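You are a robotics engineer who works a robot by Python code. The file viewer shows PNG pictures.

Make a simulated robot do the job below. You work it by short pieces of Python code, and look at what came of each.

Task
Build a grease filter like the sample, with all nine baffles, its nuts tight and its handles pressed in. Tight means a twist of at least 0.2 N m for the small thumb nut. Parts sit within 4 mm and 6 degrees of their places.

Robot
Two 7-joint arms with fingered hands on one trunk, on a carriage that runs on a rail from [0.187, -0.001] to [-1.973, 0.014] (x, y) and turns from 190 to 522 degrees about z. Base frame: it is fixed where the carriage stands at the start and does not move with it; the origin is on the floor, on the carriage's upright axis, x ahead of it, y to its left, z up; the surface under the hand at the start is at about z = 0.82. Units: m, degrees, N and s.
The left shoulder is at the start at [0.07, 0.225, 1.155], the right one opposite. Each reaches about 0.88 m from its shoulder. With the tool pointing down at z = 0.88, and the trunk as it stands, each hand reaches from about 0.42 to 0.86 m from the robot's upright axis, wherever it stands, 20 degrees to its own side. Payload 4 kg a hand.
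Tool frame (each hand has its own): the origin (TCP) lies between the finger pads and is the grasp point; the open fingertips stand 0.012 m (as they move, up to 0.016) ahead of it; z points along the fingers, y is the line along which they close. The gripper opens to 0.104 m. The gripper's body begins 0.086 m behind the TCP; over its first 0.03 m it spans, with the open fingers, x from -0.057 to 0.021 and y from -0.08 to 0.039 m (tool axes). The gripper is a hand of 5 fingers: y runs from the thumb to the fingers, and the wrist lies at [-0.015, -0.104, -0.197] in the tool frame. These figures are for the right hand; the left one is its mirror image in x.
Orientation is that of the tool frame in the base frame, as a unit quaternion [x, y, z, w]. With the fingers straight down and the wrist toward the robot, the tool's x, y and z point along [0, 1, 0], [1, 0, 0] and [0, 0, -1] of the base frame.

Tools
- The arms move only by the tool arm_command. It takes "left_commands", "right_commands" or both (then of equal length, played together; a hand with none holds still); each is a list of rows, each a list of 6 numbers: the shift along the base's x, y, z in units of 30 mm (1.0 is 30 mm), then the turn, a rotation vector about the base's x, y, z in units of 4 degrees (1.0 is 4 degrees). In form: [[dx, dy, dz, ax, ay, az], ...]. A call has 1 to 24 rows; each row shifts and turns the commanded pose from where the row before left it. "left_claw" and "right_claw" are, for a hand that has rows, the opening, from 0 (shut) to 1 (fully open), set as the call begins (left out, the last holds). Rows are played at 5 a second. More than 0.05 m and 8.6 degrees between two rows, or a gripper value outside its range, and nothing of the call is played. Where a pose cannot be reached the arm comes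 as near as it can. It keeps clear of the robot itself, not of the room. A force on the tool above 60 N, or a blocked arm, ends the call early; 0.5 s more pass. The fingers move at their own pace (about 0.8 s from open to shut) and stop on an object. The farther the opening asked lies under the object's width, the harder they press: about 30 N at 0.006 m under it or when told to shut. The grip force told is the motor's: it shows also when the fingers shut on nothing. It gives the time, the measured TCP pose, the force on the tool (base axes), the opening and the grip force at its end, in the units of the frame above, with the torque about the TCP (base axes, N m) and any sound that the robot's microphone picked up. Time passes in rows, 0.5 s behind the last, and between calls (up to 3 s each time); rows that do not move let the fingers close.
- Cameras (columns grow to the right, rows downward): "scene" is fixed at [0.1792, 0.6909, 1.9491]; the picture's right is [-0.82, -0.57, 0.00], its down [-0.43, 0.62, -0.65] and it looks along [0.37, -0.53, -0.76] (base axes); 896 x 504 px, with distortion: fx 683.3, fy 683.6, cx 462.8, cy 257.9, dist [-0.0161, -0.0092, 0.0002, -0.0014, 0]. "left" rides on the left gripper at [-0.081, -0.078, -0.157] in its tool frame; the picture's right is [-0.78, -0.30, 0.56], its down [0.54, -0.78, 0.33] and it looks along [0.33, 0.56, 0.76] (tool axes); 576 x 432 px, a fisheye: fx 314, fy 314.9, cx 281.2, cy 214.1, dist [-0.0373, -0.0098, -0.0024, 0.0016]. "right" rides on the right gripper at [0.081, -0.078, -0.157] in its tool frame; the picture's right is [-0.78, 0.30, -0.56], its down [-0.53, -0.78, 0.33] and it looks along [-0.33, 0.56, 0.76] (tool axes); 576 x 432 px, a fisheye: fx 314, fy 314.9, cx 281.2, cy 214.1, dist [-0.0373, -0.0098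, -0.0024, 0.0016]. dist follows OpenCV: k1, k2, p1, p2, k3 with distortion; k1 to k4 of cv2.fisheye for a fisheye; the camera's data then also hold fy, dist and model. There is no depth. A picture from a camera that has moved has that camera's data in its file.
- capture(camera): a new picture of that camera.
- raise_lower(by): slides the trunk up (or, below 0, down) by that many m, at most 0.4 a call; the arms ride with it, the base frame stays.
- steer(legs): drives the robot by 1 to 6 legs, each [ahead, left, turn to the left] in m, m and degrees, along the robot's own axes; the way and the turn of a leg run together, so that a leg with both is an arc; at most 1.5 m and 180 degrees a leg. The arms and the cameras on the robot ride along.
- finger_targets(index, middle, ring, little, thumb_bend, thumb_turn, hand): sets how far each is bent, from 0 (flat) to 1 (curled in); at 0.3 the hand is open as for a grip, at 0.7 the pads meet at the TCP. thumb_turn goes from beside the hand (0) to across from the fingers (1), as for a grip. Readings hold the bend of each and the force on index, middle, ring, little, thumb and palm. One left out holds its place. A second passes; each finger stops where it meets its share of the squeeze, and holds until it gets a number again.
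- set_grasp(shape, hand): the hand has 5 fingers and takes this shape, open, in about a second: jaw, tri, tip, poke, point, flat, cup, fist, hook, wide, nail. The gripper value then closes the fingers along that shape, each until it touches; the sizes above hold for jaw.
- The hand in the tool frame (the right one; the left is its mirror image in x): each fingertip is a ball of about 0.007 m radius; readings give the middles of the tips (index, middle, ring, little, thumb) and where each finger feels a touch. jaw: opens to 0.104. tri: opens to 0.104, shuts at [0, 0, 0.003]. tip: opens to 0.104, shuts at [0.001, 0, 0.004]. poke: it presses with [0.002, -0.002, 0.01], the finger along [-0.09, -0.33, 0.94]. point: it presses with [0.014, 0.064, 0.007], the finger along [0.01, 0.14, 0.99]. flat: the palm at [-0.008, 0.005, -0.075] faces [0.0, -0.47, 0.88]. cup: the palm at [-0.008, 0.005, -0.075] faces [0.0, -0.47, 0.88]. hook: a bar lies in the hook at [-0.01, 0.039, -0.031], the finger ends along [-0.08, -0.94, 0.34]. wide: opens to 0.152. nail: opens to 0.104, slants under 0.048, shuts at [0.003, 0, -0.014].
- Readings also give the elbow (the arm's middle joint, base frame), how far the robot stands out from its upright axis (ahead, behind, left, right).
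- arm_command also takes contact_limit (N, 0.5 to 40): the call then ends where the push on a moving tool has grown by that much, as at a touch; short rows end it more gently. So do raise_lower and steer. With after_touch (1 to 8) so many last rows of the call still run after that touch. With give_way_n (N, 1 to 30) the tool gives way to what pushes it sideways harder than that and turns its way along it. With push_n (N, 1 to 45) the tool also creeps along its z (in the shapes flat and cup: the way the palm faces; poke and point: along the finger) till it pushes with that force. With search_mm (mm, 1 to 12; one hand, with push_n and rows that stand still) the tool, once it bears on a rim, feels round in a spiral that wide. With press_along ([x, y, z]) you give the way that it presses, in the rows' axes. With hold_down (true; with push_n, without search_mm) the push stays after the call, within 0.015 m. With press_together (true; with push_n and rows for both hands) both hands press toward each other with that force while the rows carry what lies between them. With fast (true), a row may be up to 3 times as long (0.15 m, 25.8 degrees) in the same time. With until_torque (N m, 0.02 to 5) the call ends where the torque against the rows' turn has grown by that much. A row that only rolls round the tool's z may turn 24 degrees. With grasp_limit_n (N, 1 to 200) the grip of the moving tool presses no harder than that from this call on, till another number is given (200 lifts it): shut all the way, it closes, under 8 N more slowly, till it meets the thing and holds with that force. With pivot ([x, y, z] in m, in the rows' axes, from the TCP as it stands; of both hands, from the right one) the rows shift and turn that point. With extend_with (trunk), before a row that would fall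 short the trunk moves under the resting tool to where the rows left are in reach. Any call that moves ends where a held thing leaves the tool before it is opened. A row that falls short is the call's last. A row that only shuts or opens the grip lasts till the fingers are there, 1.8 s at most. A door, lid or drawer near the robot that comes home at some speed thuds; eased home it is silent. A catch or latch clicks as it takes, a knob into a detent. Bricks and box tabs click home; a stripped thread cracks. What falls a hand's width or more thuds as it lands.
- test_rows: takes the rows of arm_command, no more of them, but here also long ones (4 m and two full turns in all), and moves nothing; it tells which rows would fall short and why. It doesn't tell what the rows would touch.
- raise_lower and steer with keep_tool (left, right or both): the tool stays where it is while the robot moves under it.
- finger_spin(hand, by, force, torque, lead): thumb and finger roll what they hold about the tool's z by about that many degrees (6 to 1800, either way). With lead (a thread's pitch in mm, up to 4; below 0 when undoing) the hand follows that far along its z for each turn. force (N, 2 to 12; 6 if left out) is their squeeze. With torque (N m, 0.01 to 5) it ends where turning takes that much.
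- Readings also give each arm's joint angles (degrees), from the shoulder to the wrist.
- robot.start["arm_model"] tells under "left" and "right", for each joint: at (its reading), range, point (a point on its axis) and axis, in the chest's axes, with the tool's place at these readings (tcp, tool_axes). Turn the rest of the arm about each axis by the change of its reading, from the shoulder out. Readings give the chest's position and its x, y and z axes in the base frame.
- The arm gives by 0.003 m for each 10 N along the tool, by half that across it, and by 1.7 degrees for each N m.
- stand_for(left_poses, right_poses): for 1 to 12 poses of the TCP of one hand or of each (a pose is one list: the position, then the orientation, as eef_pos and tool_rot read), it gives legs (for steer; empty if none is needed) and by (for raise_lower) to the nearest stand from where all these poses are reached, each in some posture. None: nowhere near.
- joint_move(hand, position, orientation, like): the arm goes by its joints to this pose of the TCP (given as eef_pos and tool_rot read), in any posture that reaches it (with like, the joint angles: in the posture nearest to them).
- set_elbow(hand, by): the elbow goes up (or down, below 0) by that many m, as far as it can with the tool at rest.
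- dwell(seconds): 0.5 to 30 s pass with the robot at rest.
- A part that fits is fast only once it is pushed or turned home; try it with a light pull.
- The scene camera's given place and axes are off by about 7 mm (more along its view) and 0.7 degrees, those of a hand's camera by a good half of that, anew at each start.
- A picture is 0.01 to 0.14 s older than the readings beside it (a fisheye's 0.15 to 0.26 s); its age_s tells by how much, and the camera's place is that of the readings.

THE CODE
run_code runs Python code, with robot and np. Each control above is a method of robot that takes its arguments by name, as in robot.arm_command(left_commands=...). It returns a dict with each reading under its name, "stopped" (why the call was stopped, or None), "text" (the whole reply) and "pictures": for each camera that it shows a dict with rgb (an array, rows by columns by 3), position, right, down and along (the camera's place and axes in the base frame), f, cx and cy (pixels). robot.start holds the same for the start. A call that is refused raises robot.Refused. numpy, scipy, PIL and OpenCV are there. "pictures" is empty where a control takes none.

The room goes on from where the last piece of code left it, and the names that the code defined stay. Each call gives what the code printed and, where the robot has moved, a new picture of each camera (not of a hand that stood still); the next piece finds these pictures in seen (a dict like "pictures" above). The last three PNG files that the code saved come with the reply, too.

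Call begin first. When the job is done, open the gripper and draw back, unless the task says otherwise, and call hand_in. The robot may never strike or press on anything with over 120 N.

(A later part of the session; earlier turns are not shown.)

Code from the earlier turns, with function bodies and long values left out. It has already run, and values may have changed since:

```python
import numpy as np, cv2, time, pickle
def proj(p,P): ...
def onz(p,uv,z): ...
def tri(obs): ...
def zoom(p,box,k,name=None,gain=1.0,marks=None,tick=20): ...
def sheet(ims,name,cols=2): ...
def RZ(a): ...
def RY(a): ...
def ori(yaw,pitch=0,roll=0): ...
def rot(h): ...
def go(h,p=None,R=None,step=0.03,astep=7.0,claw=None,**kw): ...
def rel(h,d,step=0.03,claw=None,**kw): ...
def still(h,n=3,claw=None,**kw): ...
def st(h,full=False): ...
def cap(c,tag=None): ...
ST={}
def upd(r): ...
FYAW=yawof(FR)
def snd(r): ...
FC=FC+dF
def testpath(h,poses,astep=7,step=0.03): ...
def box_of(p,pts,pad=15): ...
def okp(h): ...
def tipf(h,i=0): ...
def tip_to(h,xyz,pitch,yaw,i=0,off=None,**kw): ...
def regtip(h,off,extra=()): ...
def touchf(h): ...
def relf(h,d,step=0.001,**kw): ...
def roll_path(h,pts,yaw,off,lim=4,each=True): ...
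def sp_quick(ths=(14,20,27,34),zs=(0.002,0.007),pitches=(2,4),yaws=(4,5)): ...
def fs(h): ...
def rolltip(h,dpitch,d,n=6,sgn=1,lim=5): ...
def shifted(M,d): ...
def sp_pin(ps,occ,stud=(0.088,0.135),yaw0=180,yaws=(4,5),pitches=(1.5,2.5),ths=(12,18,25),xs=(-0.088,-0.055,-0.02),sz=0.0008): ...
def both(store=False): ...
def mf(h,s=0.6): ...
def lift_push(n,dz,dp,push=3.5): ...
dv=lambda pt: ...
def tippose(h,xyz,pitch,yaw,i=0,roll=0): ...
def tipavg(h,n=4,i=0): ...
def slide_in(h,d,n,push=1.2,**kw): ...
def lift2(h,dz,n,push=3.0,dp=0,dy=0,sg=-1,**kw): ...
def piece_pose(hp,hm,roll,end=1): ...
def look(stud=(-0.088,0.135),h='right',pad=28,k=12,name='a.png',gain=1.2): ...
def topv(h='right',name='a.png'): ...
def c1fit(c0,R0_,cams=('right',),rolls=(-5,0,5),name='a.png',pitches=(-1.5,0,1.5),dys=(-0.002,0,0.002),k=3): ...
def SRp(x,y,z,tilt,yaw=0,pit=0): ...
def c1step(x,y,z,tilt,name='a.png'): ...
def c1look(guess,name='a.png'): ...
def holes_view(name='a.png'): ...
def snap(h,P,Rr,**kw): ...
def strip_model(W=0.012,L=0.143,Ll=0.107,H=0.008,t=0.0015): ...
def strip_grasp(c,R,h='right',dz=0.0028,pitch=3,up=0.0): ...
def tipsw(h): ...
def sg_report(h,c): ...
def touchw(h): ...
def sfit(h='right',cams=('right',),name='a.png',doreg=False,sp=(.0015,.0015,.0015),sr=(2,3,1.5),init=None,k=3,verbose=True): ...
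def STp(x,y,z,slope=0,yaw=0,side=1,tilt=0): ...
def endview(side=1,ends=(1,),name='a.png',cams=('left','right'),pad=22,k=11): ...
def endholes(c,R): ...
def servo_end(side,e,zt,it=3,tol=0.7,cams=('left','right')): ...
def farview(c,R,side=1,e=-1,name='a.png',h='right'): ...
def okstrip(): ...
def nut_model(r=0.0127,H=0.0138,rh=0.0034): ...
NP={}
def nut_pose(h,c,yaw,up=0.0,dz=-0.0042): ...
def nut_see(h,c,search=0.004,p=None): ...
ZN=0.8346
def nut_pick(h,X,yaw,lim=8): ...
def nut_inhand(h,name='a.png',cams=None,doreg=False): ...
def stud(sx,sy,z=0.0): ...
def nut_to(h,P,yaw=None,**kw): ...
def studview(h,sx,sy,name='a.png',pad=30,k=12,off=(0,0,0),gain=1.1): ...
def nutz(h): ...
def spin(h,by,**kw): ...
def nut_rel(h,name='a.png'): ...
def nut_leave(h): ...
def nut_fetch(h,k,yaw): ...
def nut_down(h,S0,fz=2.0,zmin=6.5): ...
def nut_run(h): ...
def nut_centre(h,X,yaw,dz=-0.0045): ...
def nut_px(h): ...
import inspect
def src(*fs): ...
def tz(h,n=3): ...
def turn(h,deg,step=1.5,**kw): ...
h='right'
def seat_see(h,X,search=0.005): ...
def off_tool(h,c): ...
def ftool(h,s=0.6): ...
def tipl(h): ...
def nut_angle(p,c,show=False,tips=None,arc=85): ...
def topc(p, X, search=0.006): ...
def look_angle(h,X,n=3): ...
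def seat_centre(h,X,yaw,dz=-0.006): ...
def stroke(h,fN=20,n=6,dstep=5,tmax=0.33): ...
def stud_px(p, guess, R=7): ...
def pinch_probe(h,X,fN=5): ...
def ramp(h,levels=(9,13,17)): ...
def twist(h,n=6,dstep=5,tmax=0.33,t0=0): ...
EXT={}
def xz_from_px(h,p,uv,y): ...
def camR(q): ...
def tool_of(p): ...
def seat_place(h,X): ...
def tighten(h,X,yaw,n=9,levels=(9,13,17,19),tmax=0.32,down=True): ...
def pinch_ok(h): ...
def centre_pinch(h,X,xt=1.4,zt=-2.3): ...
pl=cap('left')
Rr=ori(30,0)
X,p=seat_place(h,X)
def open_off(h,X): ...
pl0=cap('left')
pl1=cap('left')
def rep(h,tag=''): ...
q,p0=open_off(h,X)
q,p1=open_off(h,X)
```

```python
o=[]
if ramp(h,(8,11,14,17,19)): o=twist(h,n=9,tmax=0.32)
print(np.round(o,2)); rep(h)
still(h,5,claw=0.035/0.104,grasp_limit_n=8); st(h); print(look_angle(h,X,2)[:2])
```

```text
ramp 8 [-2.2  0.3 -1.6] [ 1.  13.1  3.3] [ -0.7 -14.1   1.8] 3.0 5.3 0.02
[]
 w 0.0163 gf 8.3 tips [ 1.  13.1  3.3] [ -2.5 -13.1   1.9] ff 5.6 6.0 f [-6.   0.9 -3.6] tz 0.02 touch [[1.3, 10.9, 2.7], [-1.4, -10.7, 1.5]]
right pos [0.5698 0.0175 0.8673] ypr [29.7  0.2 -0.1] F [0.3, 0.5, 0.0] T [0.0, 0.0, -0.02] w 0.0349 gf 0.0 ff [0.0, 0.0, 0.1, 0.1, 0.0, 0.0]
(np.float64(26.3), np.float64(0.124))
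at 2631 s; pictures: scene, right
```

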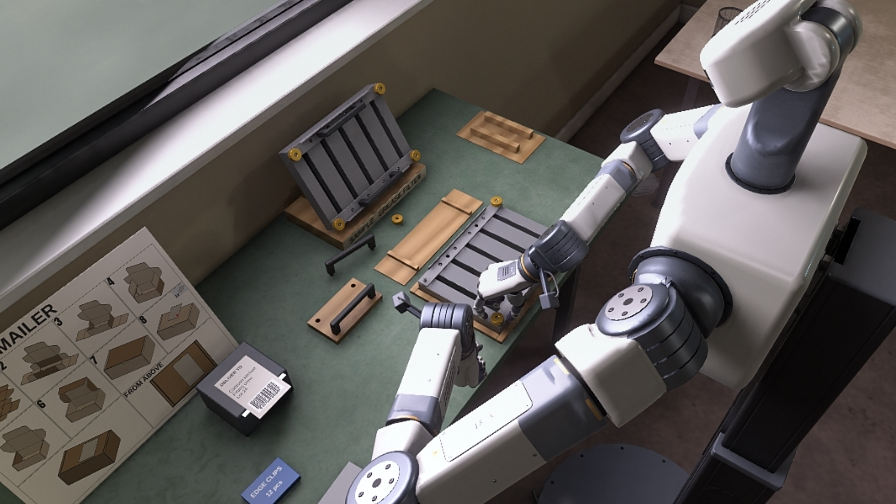

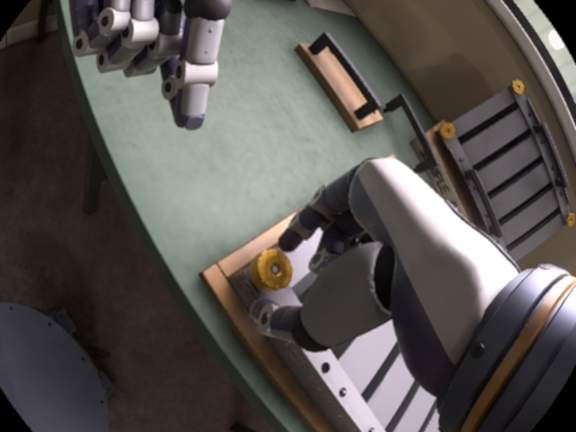

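```python
def recentre(h,X,xt=0.5,zt=-3.0,tol=0.8,n=5):
    for i in range(n):
        q,p=open_off(h,X); e=q*1e3-np.array([xt,0,zt])
        if abs(e[0])<tol and abs(e[1])<1.3 and abs(e[2])<1.5: return True
        e=np.clip(e,-3,3)*np.array([0.6,0.6,0.5]); rel(h,rot(h)@e*1e-3,step=0.001,contact_limit=2); still(h,2)
    return False
go(h,None,ori(12,0),astep=3); still(h,2); recentre(h,X); print(look_angle(h,X,2)[:2])
r=spin(h,90,force=7,torque=0.28); print(r['fingers rolled'],r['strokes'],snd(r)); st(h); rep(h)
still(h,4,claw=0.035/0.104,grasp_limit_n=5); open_off(h,X); print(look_angle(h,X,2)[:2])
```

```text
open: px [277.9 269.4] nut [ 3.5 -0.6 -4.1]
  open: px [280.8 269.9] nut [ 1.1  0.5 -3.3]
(np.float64(24.4), np.float64(0.117))
  TXT: stopped: the twist at the wrist rose to the torque asked for
  stopped: the twist at the wrist rose to the torque asked for
83.0 4 None
right pos [0.565  0.0205 0.8664] ypr [32.5 -0.2 -0.1] F [0.0, 0.7, -0.5] T [0.04, -0.02, -0.01] w 0.0419 gf 0.1 ff [0.0, 0.0, 0.1, 0.1, 0.1, 0.1]
 w 0.0419 gf 0.1 tips [ 0.2 28.2  3.6] [ -0.6 -29.4   3.1] ff 0.0 0.0 f [-0.2 -0.1  0.1] tz 0.03 touch []
  open: px [282.3 269. ] nut [-0.7  2.6 -1.3]
(np.float64(27.0), np.float64(0.109))
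at 2672 s; pictures: scene, right
```

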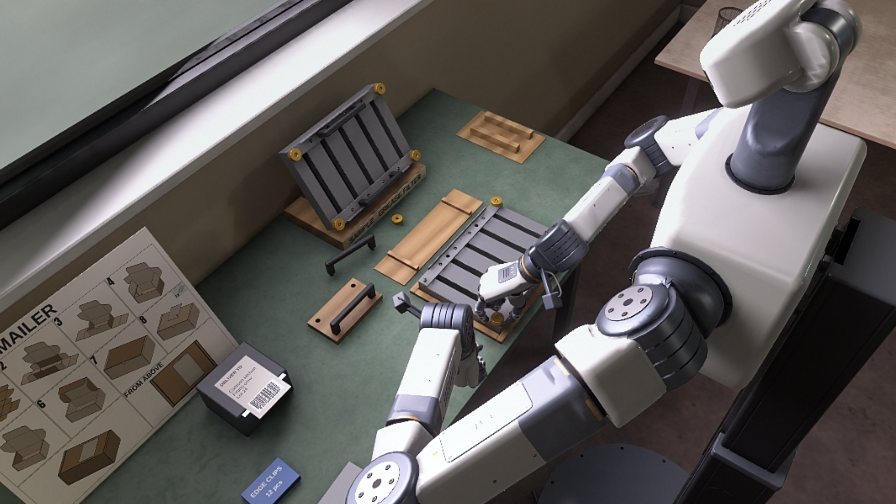

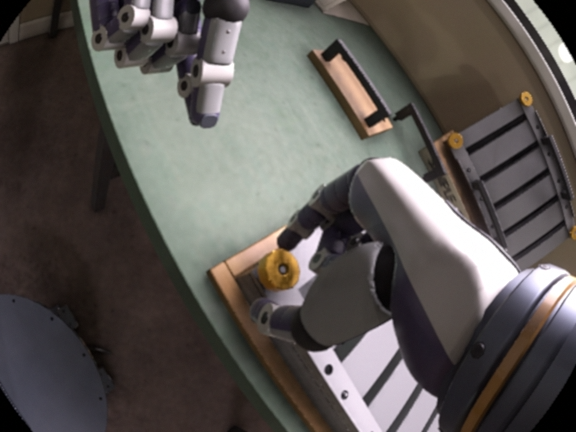

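```python
def final_tight(h,X,yaw=10,tq=0.3,by=90):
    go(h,None,ori(yaw,0),astep=3); still(h,2); recentre(h,X); a0=look_angle(h,X,2)[:2]
    t=ST['time']; r=spin(h,by,force=7,torque=tq); print(r['fingers rolled'],r['strokes'],snd(r),'took',round(ST['time']-t,1)); st(h)
    still(h,4,claw=0.035/0.104,grasp_limit_n=5); rep(h); open_off(h,X); a1=look_angle(h,X,2)[:2]; print('angle',a0,'->',a1)
    return r
r=final_tight(h,X,10,0.3)
```

```text
open: px [281.  269.3] nut [ 0.9  1.2 -2.9]
  TXT: stopped: the twist at the wrist rose to the torque asked for
  stopped: the twist at the wrist rose to the torque asked for
69.0 2 None took 31.2
right pos [0.5646 0.0212 0.8665] ypr [30.  -0.2 -0.1] F [0.0, 0.4, 0.6] T [-0.01, 0.0, -0.01] w 0.0447 gf 0.1 ff [0.1, 0.0, 0.0, 0.1, 0.1, 0.1]
 w 0.0374 gf 0.1 tips [ 0.  25.   3.5] [ -0.1 -25.3   2.3] ff 0.1 0.0 f [-0.1 -0.1  0. ] tz -0.02 touch []
  open: px [281.1 269.5] nut [ 0.2  1.6 -1.9]
angle (np.float64(25.7), np.float64(0.162)) -> (np.float64(15.6), np.float64(0.123))
at 2709 s; pictures: scene, right
```

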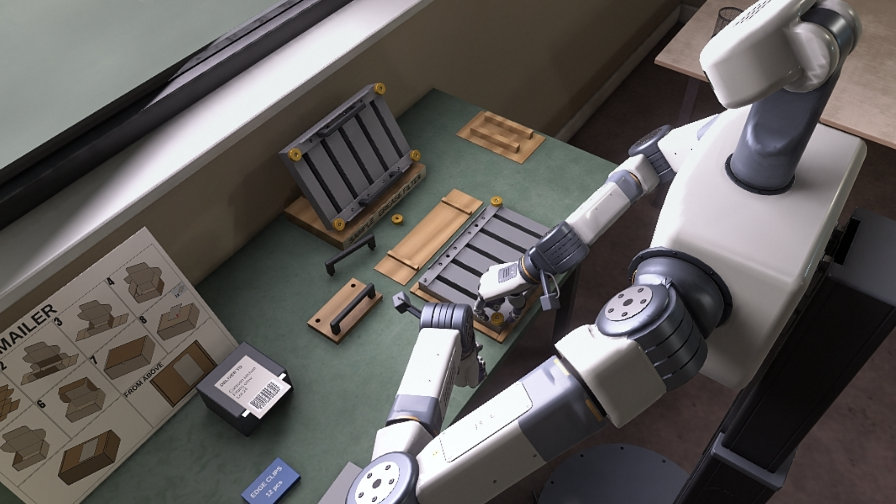

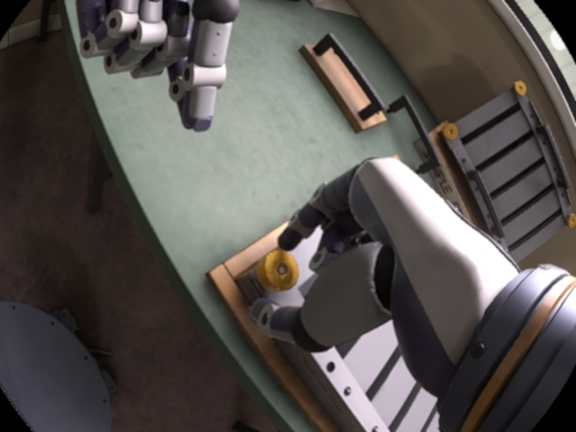

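```python
def soft_pinch(h):
    for w in (0.029,0.0258,0.0226,0.019):
        still(h,4,claw=w/0.104,grasp_limit_n=5)
    rep(h,'pinch'); return pinch_ok(h)
def ramp(h,levels=(7,9,11,13,15,17)):
    for fN in levels:
        still(h,3,claw=0.0,grasp_limit_n=fN); f=np.round(rot(h).T@np.array(ST[h+'_mean force']),1); a,b=tipl(h)
        print('  ramp',fN,f,a,b,ST[h+'_finger forces'][0],ST[h+'_finger forces'][4],ST[h+'_wrist_torque'][2])
        if abs(f[0])>3 or a[1]-b[1]<31 or abs(a[0]-b[0])>4: return False
    return True
def twist(h,n=6,dstep=5,tmax=0.33,t0=0):
    out=[]
    for i in range(n):
        r=turn(h,-dstep,step=1.7,until_torque=0.3); t1=ST[h+'_wrist_torque'][2]; t2=tz(h,1); f=np.round(rot(h).T@np.array(ST[h+'_mean force']),1); a,b=tipl(h)
        print('  ',r['stopped'] and r['stopped'][:60],snd(r),'tz',t1,t2,'f',f,a,b); out.append((t1+t2)/2-t0)
        if out[-1]>tmax or abs(f[0])>5 or r['stopped'] or a[1]-b[1]<31: break
    return out
def verify(h,X,n=8,tmax=0.27):
    a0=look_angle(h,X,2)[:2]; o=[]
    if soft_pinch(h) and ramp(h): o=twist(h,n=n,tmax=tmax)
    still(h,5,claw=0.035/0.104,grasp_limit_n=8); st(h); a1=look_angle(h,X,2)[:2]; print('angle',a0,'->',a1,'torques',np.round(o,2)); return o
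o=verify(h,X)
```

```text
pinch w 0.0254 gf 5.0 tips [ 0.1 19.1  3. ] [  0.  -18.1   2. ] ff 3.9 2.1 f [-0.1  1.4 -0.1] tz -0.03 touch [[0.7, 14.2, 3.0], [-1.2, -11.9, 2.0]]
right pos [0.5645 0.0213 0.8665] ypr [30.  -0.2  0. ] F [0.0, -1.0, 0.0] T [0.01, 0.02, 0.01] w 0.0368 gf 0.1 ff [0.0, 0.1, 0.0, 0.0, 0.1, 0.0]
angle (np.float64(15.4), np.float64(0.134)) -> (np.float64(15.3), np.float64(0.15)) torques []
at 2718 s; pictures: scene
```

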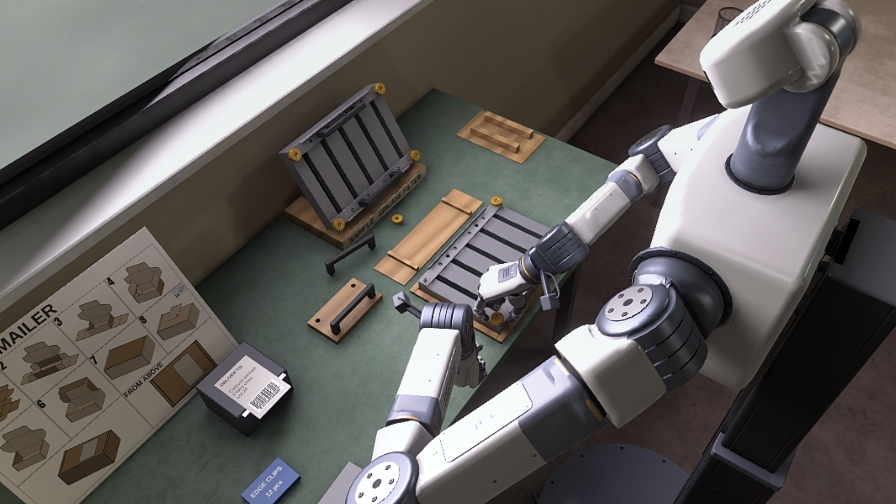

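```python
def pinch_ok(h):
    a,b=tipl(h); ff=ST[h+'_finger forces']; return a[1]-b[1]>33 and min(ff[0],ff[4])>0.8
o=verify(h,X)
```

```text
pinch w 0.0226 gf 5.6 tips [-0.1 18.   3.9] [ -0.5 -18.3   3. ] ff 4.9 3.4 f [ 0.2  1.7 -0.3] tz 0.0 touch [[0.7, 13.7, 3.5], [-1.1, -11.8, 2.9]]
  ramp 7 [-0.3  1.6 -0.4] [-0.1 18.   3.9] [  0.  -17.7   2.8] 6.8 5.6 -0.03
  ramp 9 [-0.3  1.2 -0.7] [-0.1 18.   3.9] [  1.4 -17.    2.8] 8.9 7.7 -0.04
  ramp 11 [-0.6  1.  -0.4] [-0.1 18.   3.9] [ -0.1 -16.9   2.5] 10.7 9.0 -0.03
  ramp 13 [-0.3  1.3 -0.3] [-0.1 18.   3.9] [ -0.1 -16.9   2.5] 12.6 11.3 -0.06
  ramp 15 [-1.1  1.4 -0.2] [ 0.9 17.6  3.7] [  0.4 -15.8   2.3] 14.6 13.3 -0.1
  ramp 17 [-1.4  1.1  0. ] [-0.8 18.4  3. ] [  0.4 -15.8   2.3] 16.5 14.8 -0.06
   None None tz 0.01 -0.02 f [ 0.2  0.8 -0.1] [ 1.2 17.1  4.4] [ -0.7 -16.    2.1]
   None None tz 0.03 0.04 f [-2.2  1.3 -0.4] [ 1.  16.9  4.5] [ -0.7 -16.    2.1]
   None None tz 0.12 0.16 f [-0.9  1.8 -0.3] [ 1.  16.9  4.5] [  0.  -16.    2.1]
   None None tz 0.2 0.23 f [-0.3  1.1 -0.6] [ 3.3 17.4  3.7] [  0.  -16.    2.1]
   None None tz 0.14 0.1 f [ 6.5  1.9 -0. ] [ 1.5 16.8  3.9] [  7.9 -13.9   2.3]
right pos [0.5651 0.0216 0.8673] ypr [5.3 0.  0.3] F [-0.5, 0.2, 0.2] T [-0.02, 0.0, -0.02] w 0.0346 gf 0.1 ff [0.1, 0.0, 0.1, 0.1, 0.0, 0.0]
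angle (np.float64(15.4), np.float64(0.132)) -> (np.float64(17.1), np.float64(0.085)) torques [-0.    0.04  0.14  0.22  0.12]
at 2738 s; pictures: scene, right
```

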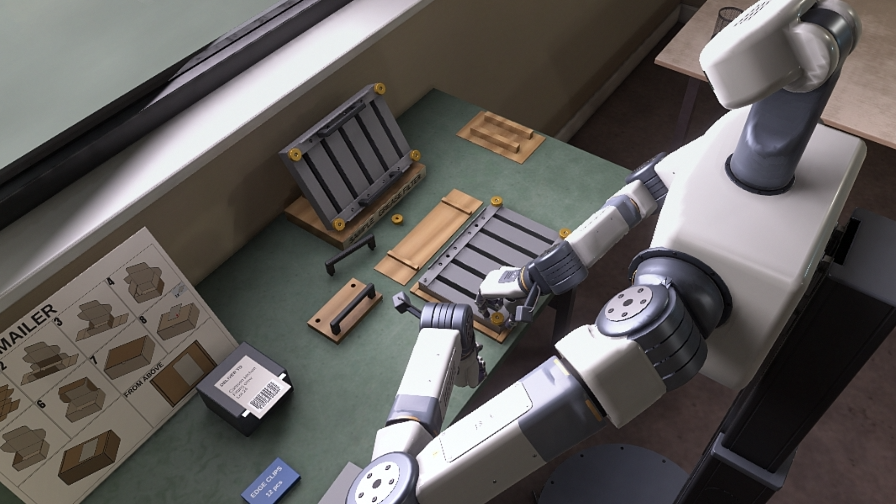

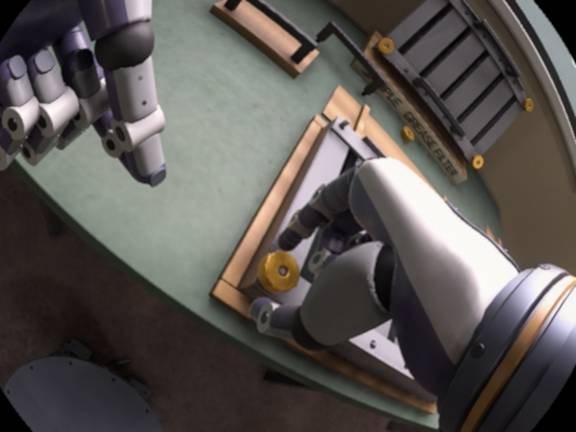

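```python
NUTX={(-1,1):X.copy()}
rel(h,[0,0,0.02],step=0.004,contact_limit=3); rel(h,[0,0,0.025],step=0.012)
go('left',np.array([0.56,0.20,0.96]),ori(88,-54),step=0.02); go('left',np.array([0.58,0.30,1.05]),ori(80,-52),step=0.025)
X=stud(-1,-1,0.018)
print(testpath(h,[(X+[0,0,0.045],ori(10,0)),(X+[0,0,-0.002],ori(10,0)),(X+[0,0,-0.002],ori(55,0)),(X+[0,0,-0.002],ori(-10,0))])[:300])
def approach(h,X,yaw):
    Rr=ori(yaw,0)
    r=go(h,X+[0,0,0.045],Rr,step=0.02,astep=6)
    r=go(h,X+[0,0,0.013],Rr,step=0.006,astep=5,contact_limit=2); still(h,2)
    X,p=seat_place(h,X); print('nut at',np.round(X*1e3,1),'frame',np.round(RZ(FYAW).T@(X-FC)*1e3,1))
    r=go(h,X-Rr@np.array([0.0008,0,-0.0026]),Rr,step=0.0015,contact_limit=1.5); still(h,2); st(h,True)
    return X
X=approach(h,X,10); NUTX[(-1,-1)]=X.copy()
q,p=open_off(h,X); zoom(p,(225,205,335,335),6,name='a.png',gain=1.2);
```

```text
every row is in reach
right fingertips at the last pose, as now bent (base frame): [[0.59, -0.257, 0.864], [0.56, -0.26, 0.915], [0.554, -0.276, 0.924], [0.55, -0.286, 0.931], [0.541, -0.248, 0.865]]
nut at [ 565.8 -249.9  868.3] frame [ -88.1 -134.2   18. ]
right pos [ 0.5665 -0.251   0.8667] ypr [10.   0.1 -0.1] F [-0.8, -0.1, -0.5] T [-0.03, -0.01, 0.03] w 0.0346 gf 0.0 ff [0.0, 0.0, 0.0, 0.0, 0.1, 0.0]
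   j [25.1, 69.3, -71.8, 126.6, 7.8, -51.3, 71.3] elbow [0.3157, -0.534, 1.1878] chest [0.18, -0.0015, 1.3118] 
   tips [[0.0003, 0.0253, 0.0044], [-0.0089, -0.0041, -0.0468], [-0.0256, -0.0066, -0.0546], [-0.0361, -0.0091, -0.0612], [0.0002, -0.0245, 0.0033]] [0.56, 0.93, 0.95, 0.96, 0.57, 1.0]
  open: px [277.2 271.4] nut [ 2.4 -1.  -2.1]
at 2753 s; pictures: scene, right, left, a.png
```

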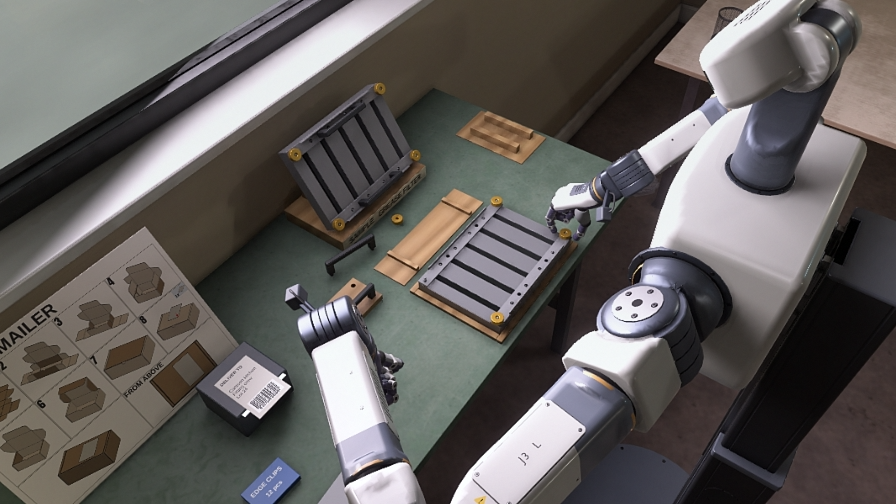

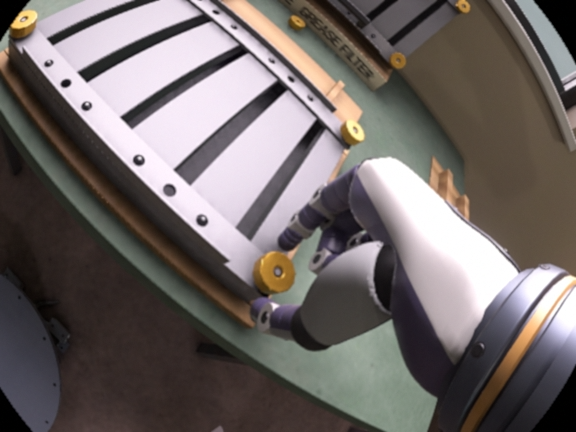

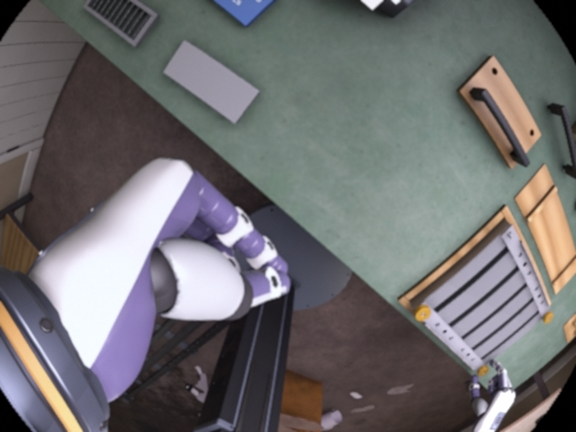

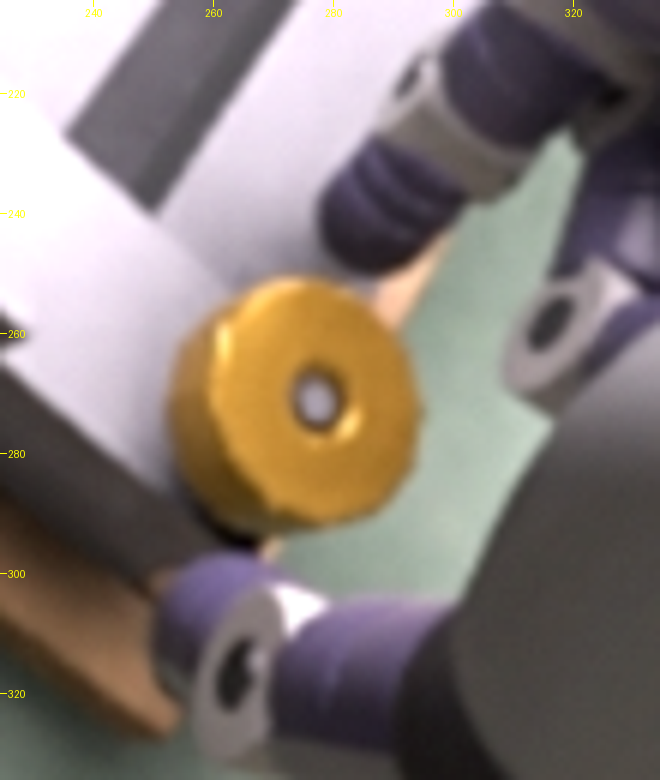

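```python
r=final_tight(h,X,-5,0.3,by=150)
```

```text
open: px [276.2 273. ] nut [ 2.7 -2.2 -2. ]
  open: px [280.3 272. ] nut [ 0.4 -0.3 -2.3]
  TXT: stopped: the twist at the wrist rose to the torque asked for
  stopped: the twist at the wrist rose to the torque asked for
54.0 2 None took 53.8
right pos [ 0.5669 -0.2509  0.8693] ypr [15.1 -0.2 -0.1] F [-0.5, -0.4, 0.5] T [0.04, 0.01, 0.02] w 0.0408 gf 0.1 ff [0.1, 0.0, 0.0, 0.1, 0.0, 0.0]
 w 0.0365 gf 0.1 tips [-0.4 24.3  3.8] [  0.2 -25.6   2.3] ff 0.0 0.0 f [ 0.  -0.2  0.3] tz 0.0 touch []
  open: px [277.6 271.7] nut [0.8 0.2 0.5]
angle (np.float64(2.7), np.float64(0.135)) -> (np.float64(6.2), np.float64(0.179))
at 2812 s; pictures: scene, right
```

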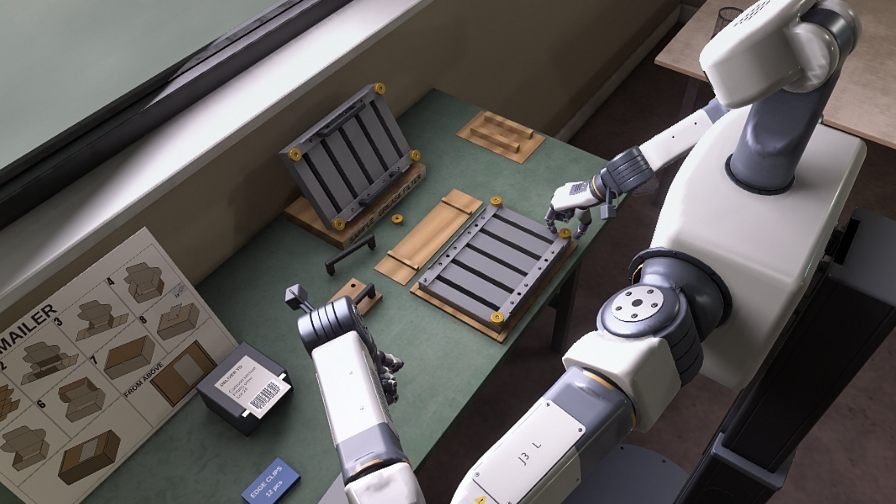

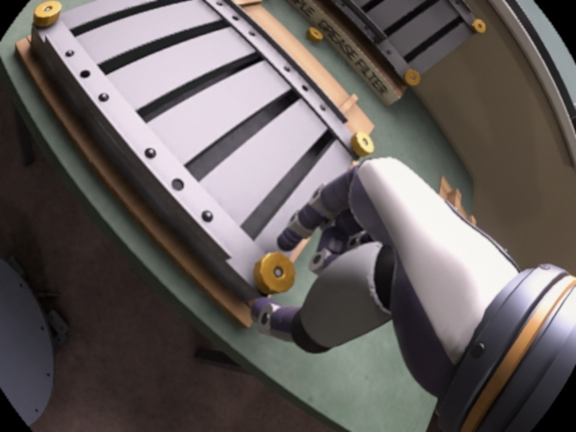

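```python
def check(h,X,n=7,tmax=0.25,near=20):
    a=look_angle(h,X,2)[0]; yaw=a+15+2; yaw=yaw+30*round((near-yaw)/30); print('yaw',yaw)
    go(h,None,ori(yaw,0),astep=3); still(h,2); recentre(h,X,xt=1.2,zt=-2.8,tol=0.7)
    return verify(h,X,n=n,tmax=tmax)
o=check(h,X)
```

```text
yaw 23.2
  open: px [278.6 271.7] nut [ 0.9 -0.1 -0.9]
  open: px [279.7 269.4] nut [ 1.1  1.2 -1.8]
pinch w 0.0268 gf 4.9 tips [-0.1 19.7  2.5] [ -0.5 -17.8   2.8] ff 3.4 3.1 f [-0.7  0.2  0. ] tz -0.02 touch [[1.5, 13.8, 3.5], [1.0, -11.6, 2.2]]
  ramp 7 [-0.4  0.6 -0.4] [-0.2 17.5  3.4] [ -0.5 -17.8   2.8] 5.3 4.9 -0.01
  ramp 9 [-0.7  0.2  0.2] [ 0.7 18.6  3.4] [ -0.2 -16.6   2.1] 7.3 7.2 -0.01
  ramp 11 [-1.4  0.1 -0.5] [ 0.7 18.6  3.4] [ -0.2 -18.5   3.1] 4.9 5.0 -0.02
  ramp 13 [-2.3 -0.5 -0.2] [ 0.2 18.3  4.1] [  0.6 -16.4   3.2] 11.0 11.5 0.01
  ramp 15 [-3.6 -0.5  0.1] [ 0.1 16.7  4.2] [ -0.1 -17.    2. ] 13.4 13.3 -0.02
right pos [ 0.5656 -0.249   0.8663] ypr [23.1 -0.   0. ] F [0.2, 0.0, -0.1] T [0.01, -0.02, 0.01] w 0.0366 gf 0.0 ff [0.0, 0.0, 0.1, 0.1, 0.0, 0.0]
angle (np.float64(29.3), np.float64(0.233)) -> (np.float64(1.1), np.float64(0.239)) torques []
at 2828 s; pictures: scene, right
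```

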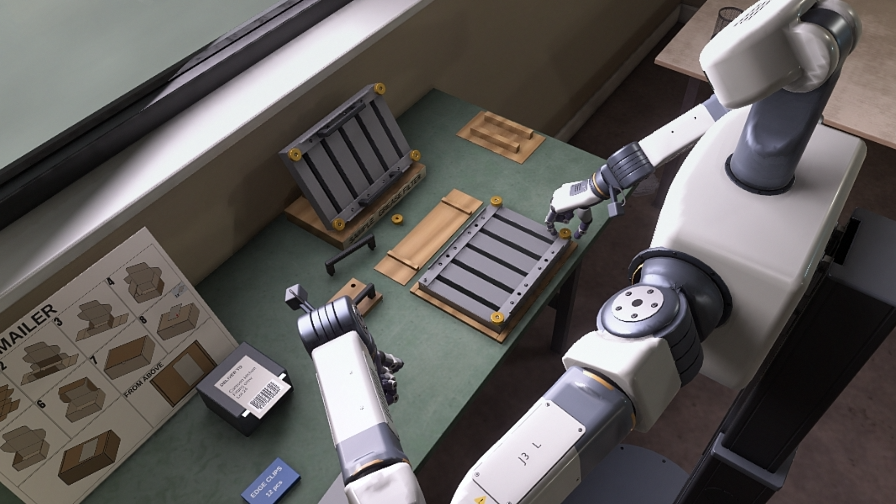

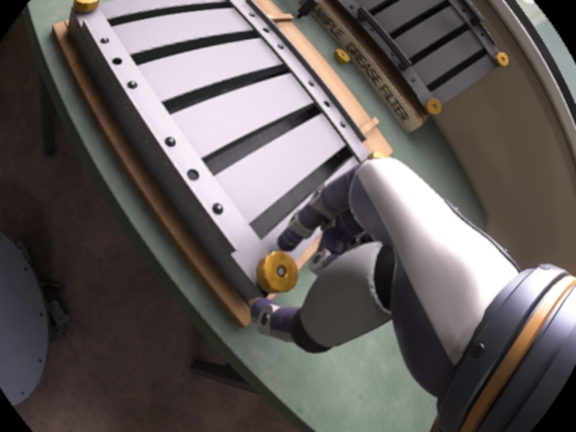

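```python
go(h,None,ori(17,0),astep=3); still(h,2); recentre(h,X,xt=0.5,zt=-2.8,tol=0.6)
o=verify(h,X,n=7,tmax=0.25)
```

```text
open: px [279.2 270.5] nut [ 0.9  0.6 -1.3]
pinch w 0.0223 gf 5.2 tips [ 0.7 18.9  3.4] [ -0.4 -17.7   3.1] ff 3.7 3.7 f [ 0.1 -0.   0.4] tz -0.02 touch [[0.9, 12.9, 3.1], [-0.7, -12.5, 3.0]]
  ramp 7 [-0.2  0.  -0.2] [ 0.7 18.9  3.4] [ -0.4 -17.7   3.1] 6.1 6.2 -0.01
  ramp 9 [-0.2 -0.2 -0.1] [-0.1 16.9  3.8] [  1.8 -18.5   3.6] 8.6 8.5 -0.02
  ramp 11 [-0.5  0.  -0.1] [ 1.3 16.5  4. ] [  1.8 -18.5   3.6] 10.4 9.9 -0.01
  ramp 13 [-0.4  0.1  0.1] [-0.8 16.7  4.1] [  0.7 -16.7   2.9] 12.0 11.9 -0.01
  ramp 15 [-1.3 -0.2  0. ] [ 1.7 17.5  4.4] [  0.7 -16.7   2.9] 14.0 14.0 -0.09
  ramp 17 [-1.9 -0.1 -0. ] [ 0.2 16.9  3.7] [  0.7 -16.7   2.9] 15.1 15.2 -0.05
   None None tz -0.01 0.03 f [ 0.2 -0.3  0.4] [ 0.2 16.9  3.7] [ -0.7 -17.5   3.8]
   None None tz 0.1 0.04 f [0.6 0.1 0.1] [ 0.  16.6  3. ] [ -0.7 -17.5   3.8]
   None None tz 0.1 0.13 f [-0.1  0.  -0.6] [ 2.7 16.1  4.5] [ -0.8 -16.8   2.9]
   None None tz 0.25 0.19 f [-1.  0. -0.] [ 2.7 16.1  4.5] [  0.  -17.    3.1]
   None None tz 0.29 0.25 f [-0.6 -0.2  0.2] [ 1.6 16.8  4.6] [  0.2 -17.2   3.5]
right pos [ 0.5656 -0.2501  0.8665] ypr [-8.   0.1  0.2] F [-0.3, 0.1, 0.0] T [-0.02, 0.01, -0.02] w 0.0355 gf 0.1 ff [0.1, 0.0, 0.0, 0.0, 0.1, 0.0]
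angle (np.float64(5.7), np.float64(0.197)) -> (np.float64(5.2), np.float64(0.116)) torques [0.01 0.07 0.12 0.22 0.27]
at 2849 s; pictures: scene, right
```

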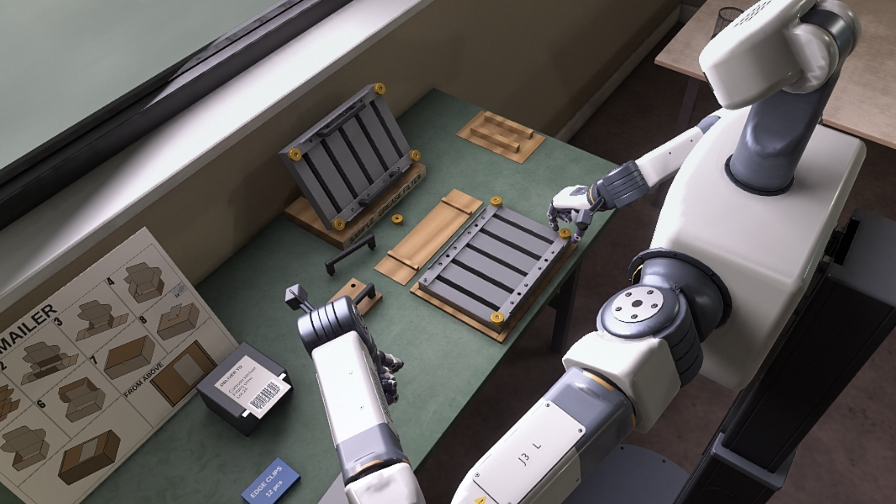

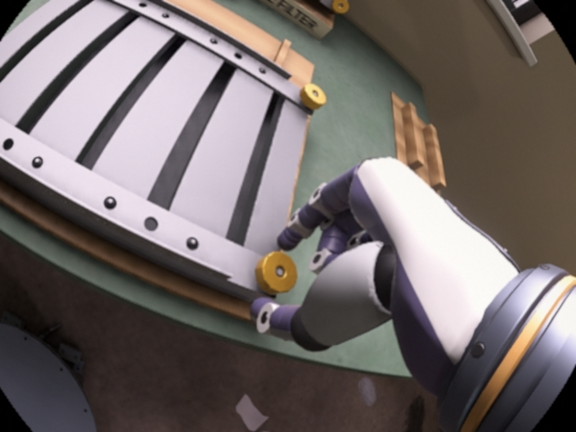

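```python
rel(h,[0,0,0.02],step=0.004,contact_limit=3); rel(h,[0,0,0.05],step=0.015)
go(h,np.array([0.70,-0.20,1.00]),ori(10,0),step=0.025)
upd(robot.raise_lower(by=-0.10,keep_tool='both')); st(h,True); st('left')
NP['N4']=np.array([0.905,-0.109,0.834])
pA=snap(h,np.array([0.84,-0.13,0.95]),ori(10,0))
pB=snap(h,np.array([0.85,-0.20,0.94]),ori(-25,0))
sheet([zoom(q,box_of(q,[NP['N4'],NP['N4']+[0.09,0,0.05]],pad=70),4,gain=1.2,marks=[NP['N4']]) for q in (pA,pB)],'a.png',2)
```

```text
right pos [ 0.7018 -0.2019  1.0015] ypr [10.1 -0.2  0. ] F [-0.9, 0.9, 0.9] T [-0.02, -0.03, 0.0] w 0.0355 gf 0.0 ff [0.0, 0.0, 0.1, 0.0, 0.1, 0.1]
   j [54.9, 53.1, -49.9, 122.9, 50.4, -84.9, 47.0] elbow [0.4373, -0.488, 1.0963] chest [0.1803, -0.0004, 1.2099] 
   tips [[-0.0004, 0.0251, 0.0038], [-0.0082, -0.0041, -0.047], [-0.0248, -0.0074, -0.0555], [-0.0361, -0.0075, -0.0618], [-0.0007, -0.025, 0.0028]] [0.56, 0.93, 0.95, 0.96, 0.57, 1.0]
left pos [0.5821 0.2992 1.0509] ypr [ 80.  -51.9   0.1] F [-0.3, 0.5, 0.0] T [0.0, -0.01, 0.03] w 0.0001 gf 2.4 ff [0.1, 0.0, 0.0, 0.0, 0.0, 0.0]
at 2860 s; pictures: scene, right, a.png
```

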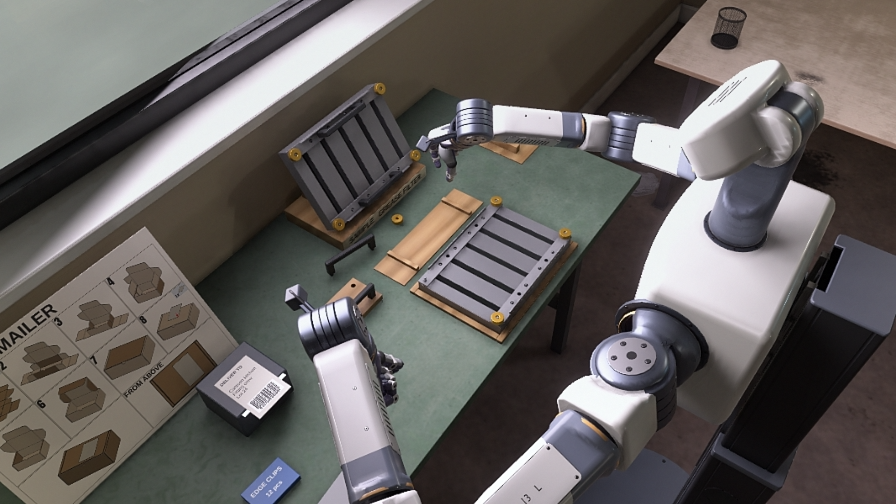

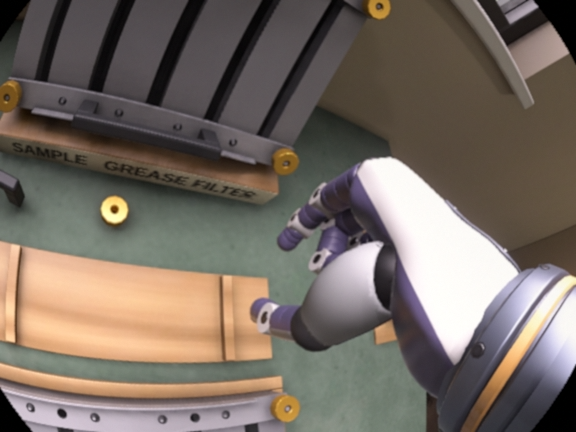

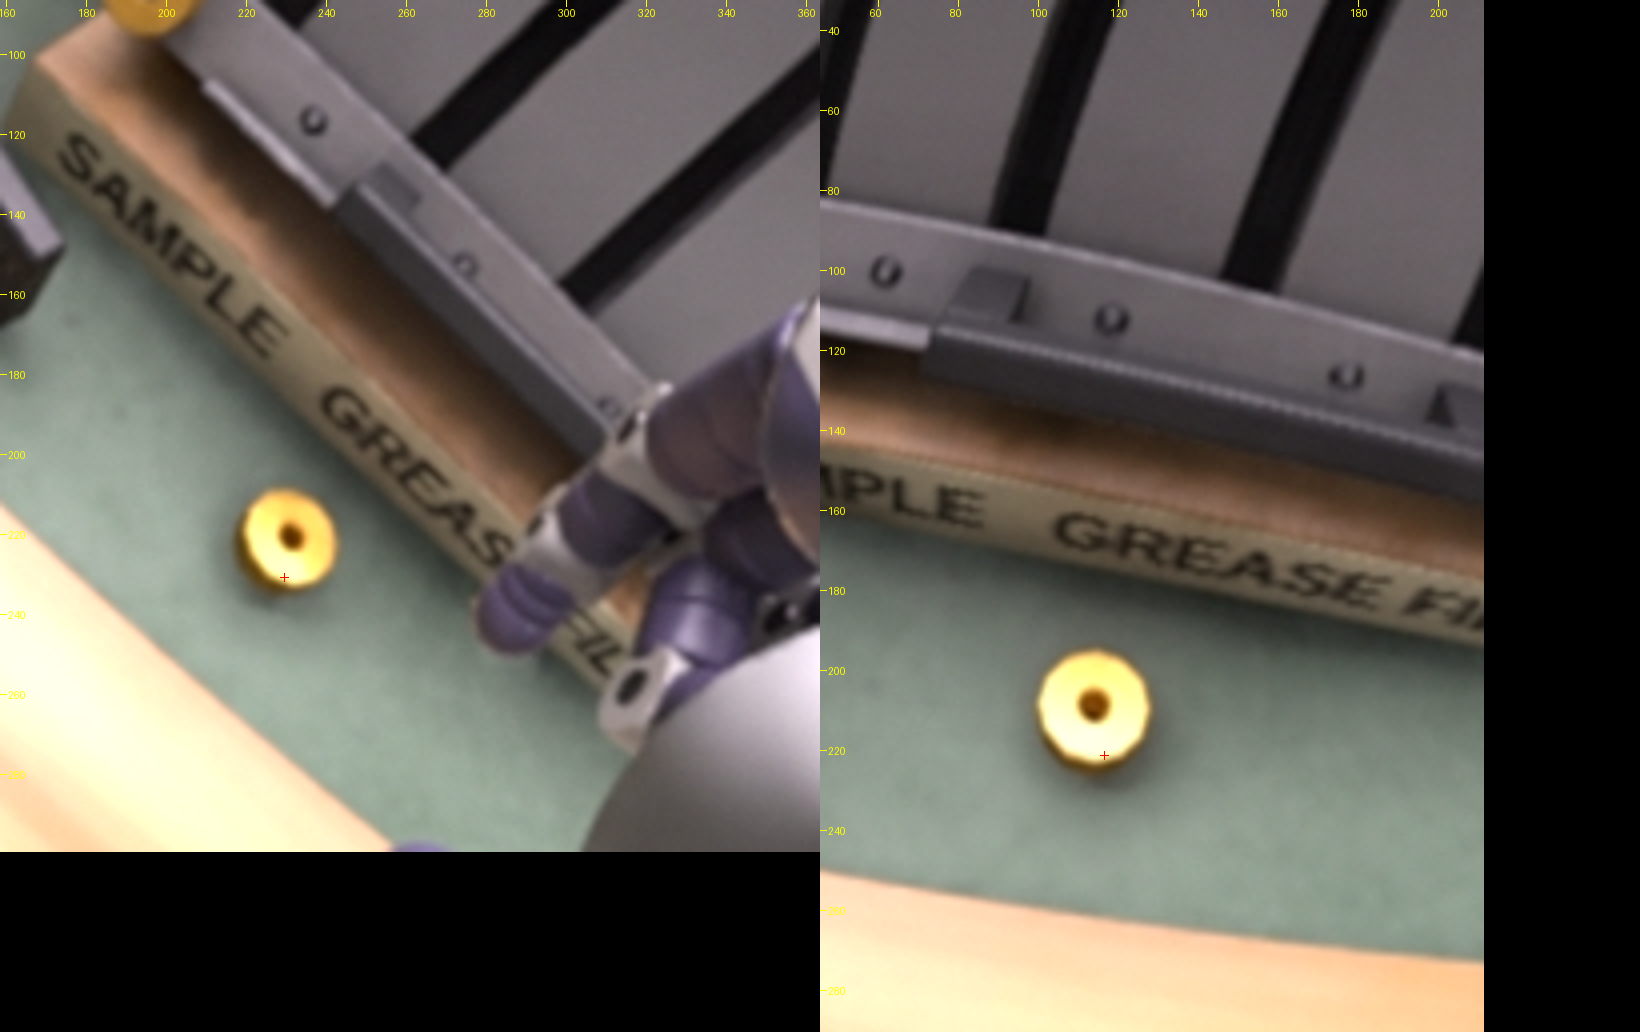

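```python
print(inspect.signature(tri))
def tri2(ps,uvs):
    A=np.zeros((3,3));b=np.zeros(3);L=[]
    for p_,uv in zip(ps,uvs):
        o=np.array(p_['position']); d=onz(p_,uv,0.5)-o; d/=np.linalg.norm(d); M=np.eye(3)-np.outer(d,d); A+=M; b+=M@o; L.append((o,M))
    x=np.linalg.solve(A,b); return np.round(x,4),[round(np.linalg.norm(M@(x-o))*1e3,1) for o,M in L]
print('nut',tri2((pA,pB),((231.3,220.7),(114,208.6))),onz(pA,(231.3,220.7),ZN),onz(pB,(114,208.6),ZN))
print('bar low',tri2((pA,pB),((241.5,138),(71,125))))
print('bar top',tri2((pA,pB),((247,132),(75,114))))
print('pin',tri2((pA,pB),((275,153),(118.3,112.3))))
print('stand foot',onz(pB,(120,175),0.8205),onz(pA,(230,182),0.8205))
```

```text
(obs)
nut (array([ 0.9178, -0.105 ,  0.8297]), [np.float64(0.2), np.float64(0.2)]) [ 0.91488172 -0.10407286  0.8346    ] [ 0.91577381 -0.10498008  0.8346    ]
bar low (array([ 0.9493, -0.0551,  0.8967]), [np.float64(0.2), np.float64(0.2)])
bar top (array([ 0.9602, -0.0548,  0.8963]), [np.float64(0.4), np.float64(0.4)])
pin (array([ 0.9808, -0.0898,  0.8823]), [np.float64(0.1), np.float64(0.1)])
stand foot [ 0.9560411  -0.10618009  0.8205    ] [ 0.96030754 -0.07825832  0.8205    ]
at 2860 s; pictures: none, as the robot has not moved
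```

```python
N4=np.array([0.9153,-0.1045,ZN])
RT=RY(-36)@ori(85,0); print(np.round(RT,2))
def tpose(c,R,dz):
    T=np.array(ST[h+'_fingertips']); return c+[0,0,dz]-R@((T[0]+T[4])/2)
Pg=tpose(N4,RT,-0.005)
print(testpath(h,[(np.array([0.80,-0.15,0.97]),ori(40,0)),(Pg+[-0.07,0,0.08],RT),(Pg+[-0.02,0,0.025],RT),(Pg,RT)]))
print('cam',Pg+RT@EXT[h][0])
```

```text
[[-0.81  0.07  0.59]
 [ 0.09  1.    0.  ]
 [-0.59  0.05 -0.81]]
every row is in reach
right fingertips at the last pose, as now bent (base frame): [[0.917, -0.081, 0.828], [0.892, -0.111, 0.873], [0.9, -0.115, 0.889], [0.904, -0.117, 0.901], [0.912, -0.131, 0.827]]
cam [ 0.74913396 -0.17530285  0.90646263]
at 2860 s; pictures: scene
```

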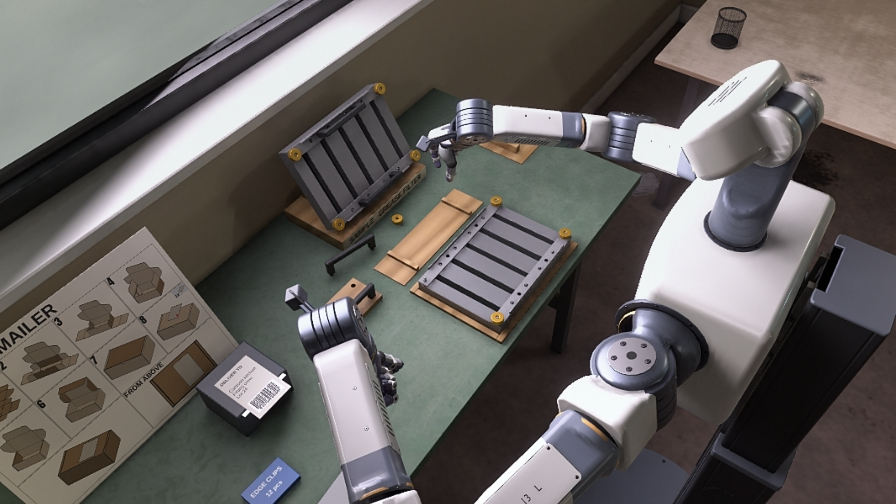

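```python
RT=RY(-35)@ori(90,0); Pg=tpose(N4,RT,-0.005)
r=go(h,np.array([0.80,-0.15,0.97]),ori(40,0),step=0.02,astep=6)
r=go(h,Pg+[-0.07,0,0.08],RT,step=0.015,astep=5,contact_limit=4); print(r['stopped'])
r=go(h,Pg+[-0.016,0,0.024],RT,step=0.008,contact_limit=2); print(r['stopped']); still(h,2); st(h,True)
X2,s,p=nut_see(h,N4,search=0.007); print(np.round((X2-N4)*1e3,1),s)
zoom(p,box_of(p,[N4],pad=70),6,name='a.png',gain=1.2,marks=[N4]);
```

```text
None
None
right pos [ 0.8955 -0.1059  0.8548] ypr [ 89.7  -0.2 -34.8] F [0.2, -0.8, 0.6] T [-0.02, 0.0, 0.02] w 0.0355 gf 0.0 ff [0.0, 0.0, 0.0, 0.1, 0.0, 0.0]
   j [55.6, 26.8, -59.7, 66.3, 79.8, -44.0, -79.8] elbow [0.5126, -0.3602, 1.0428] chest [0.1798, -0.002, 1.2104] 
   tips [[-0.0004, 0.0251, 0.0038], [-0.0082, -0.0041, -0.047], [-0.0248, -0.0074, -0.0555], [-0.0361, -0.0075, -0.0618], [-0.0007, -0.025, 0.0028]] [0.56, 0.93, 0.95, 0.96, 0.57, 1.0]
[-0.2 -0.6  0. ] 0.9441021680831909
at 2871 s; pictures: scene, right, a.png
```

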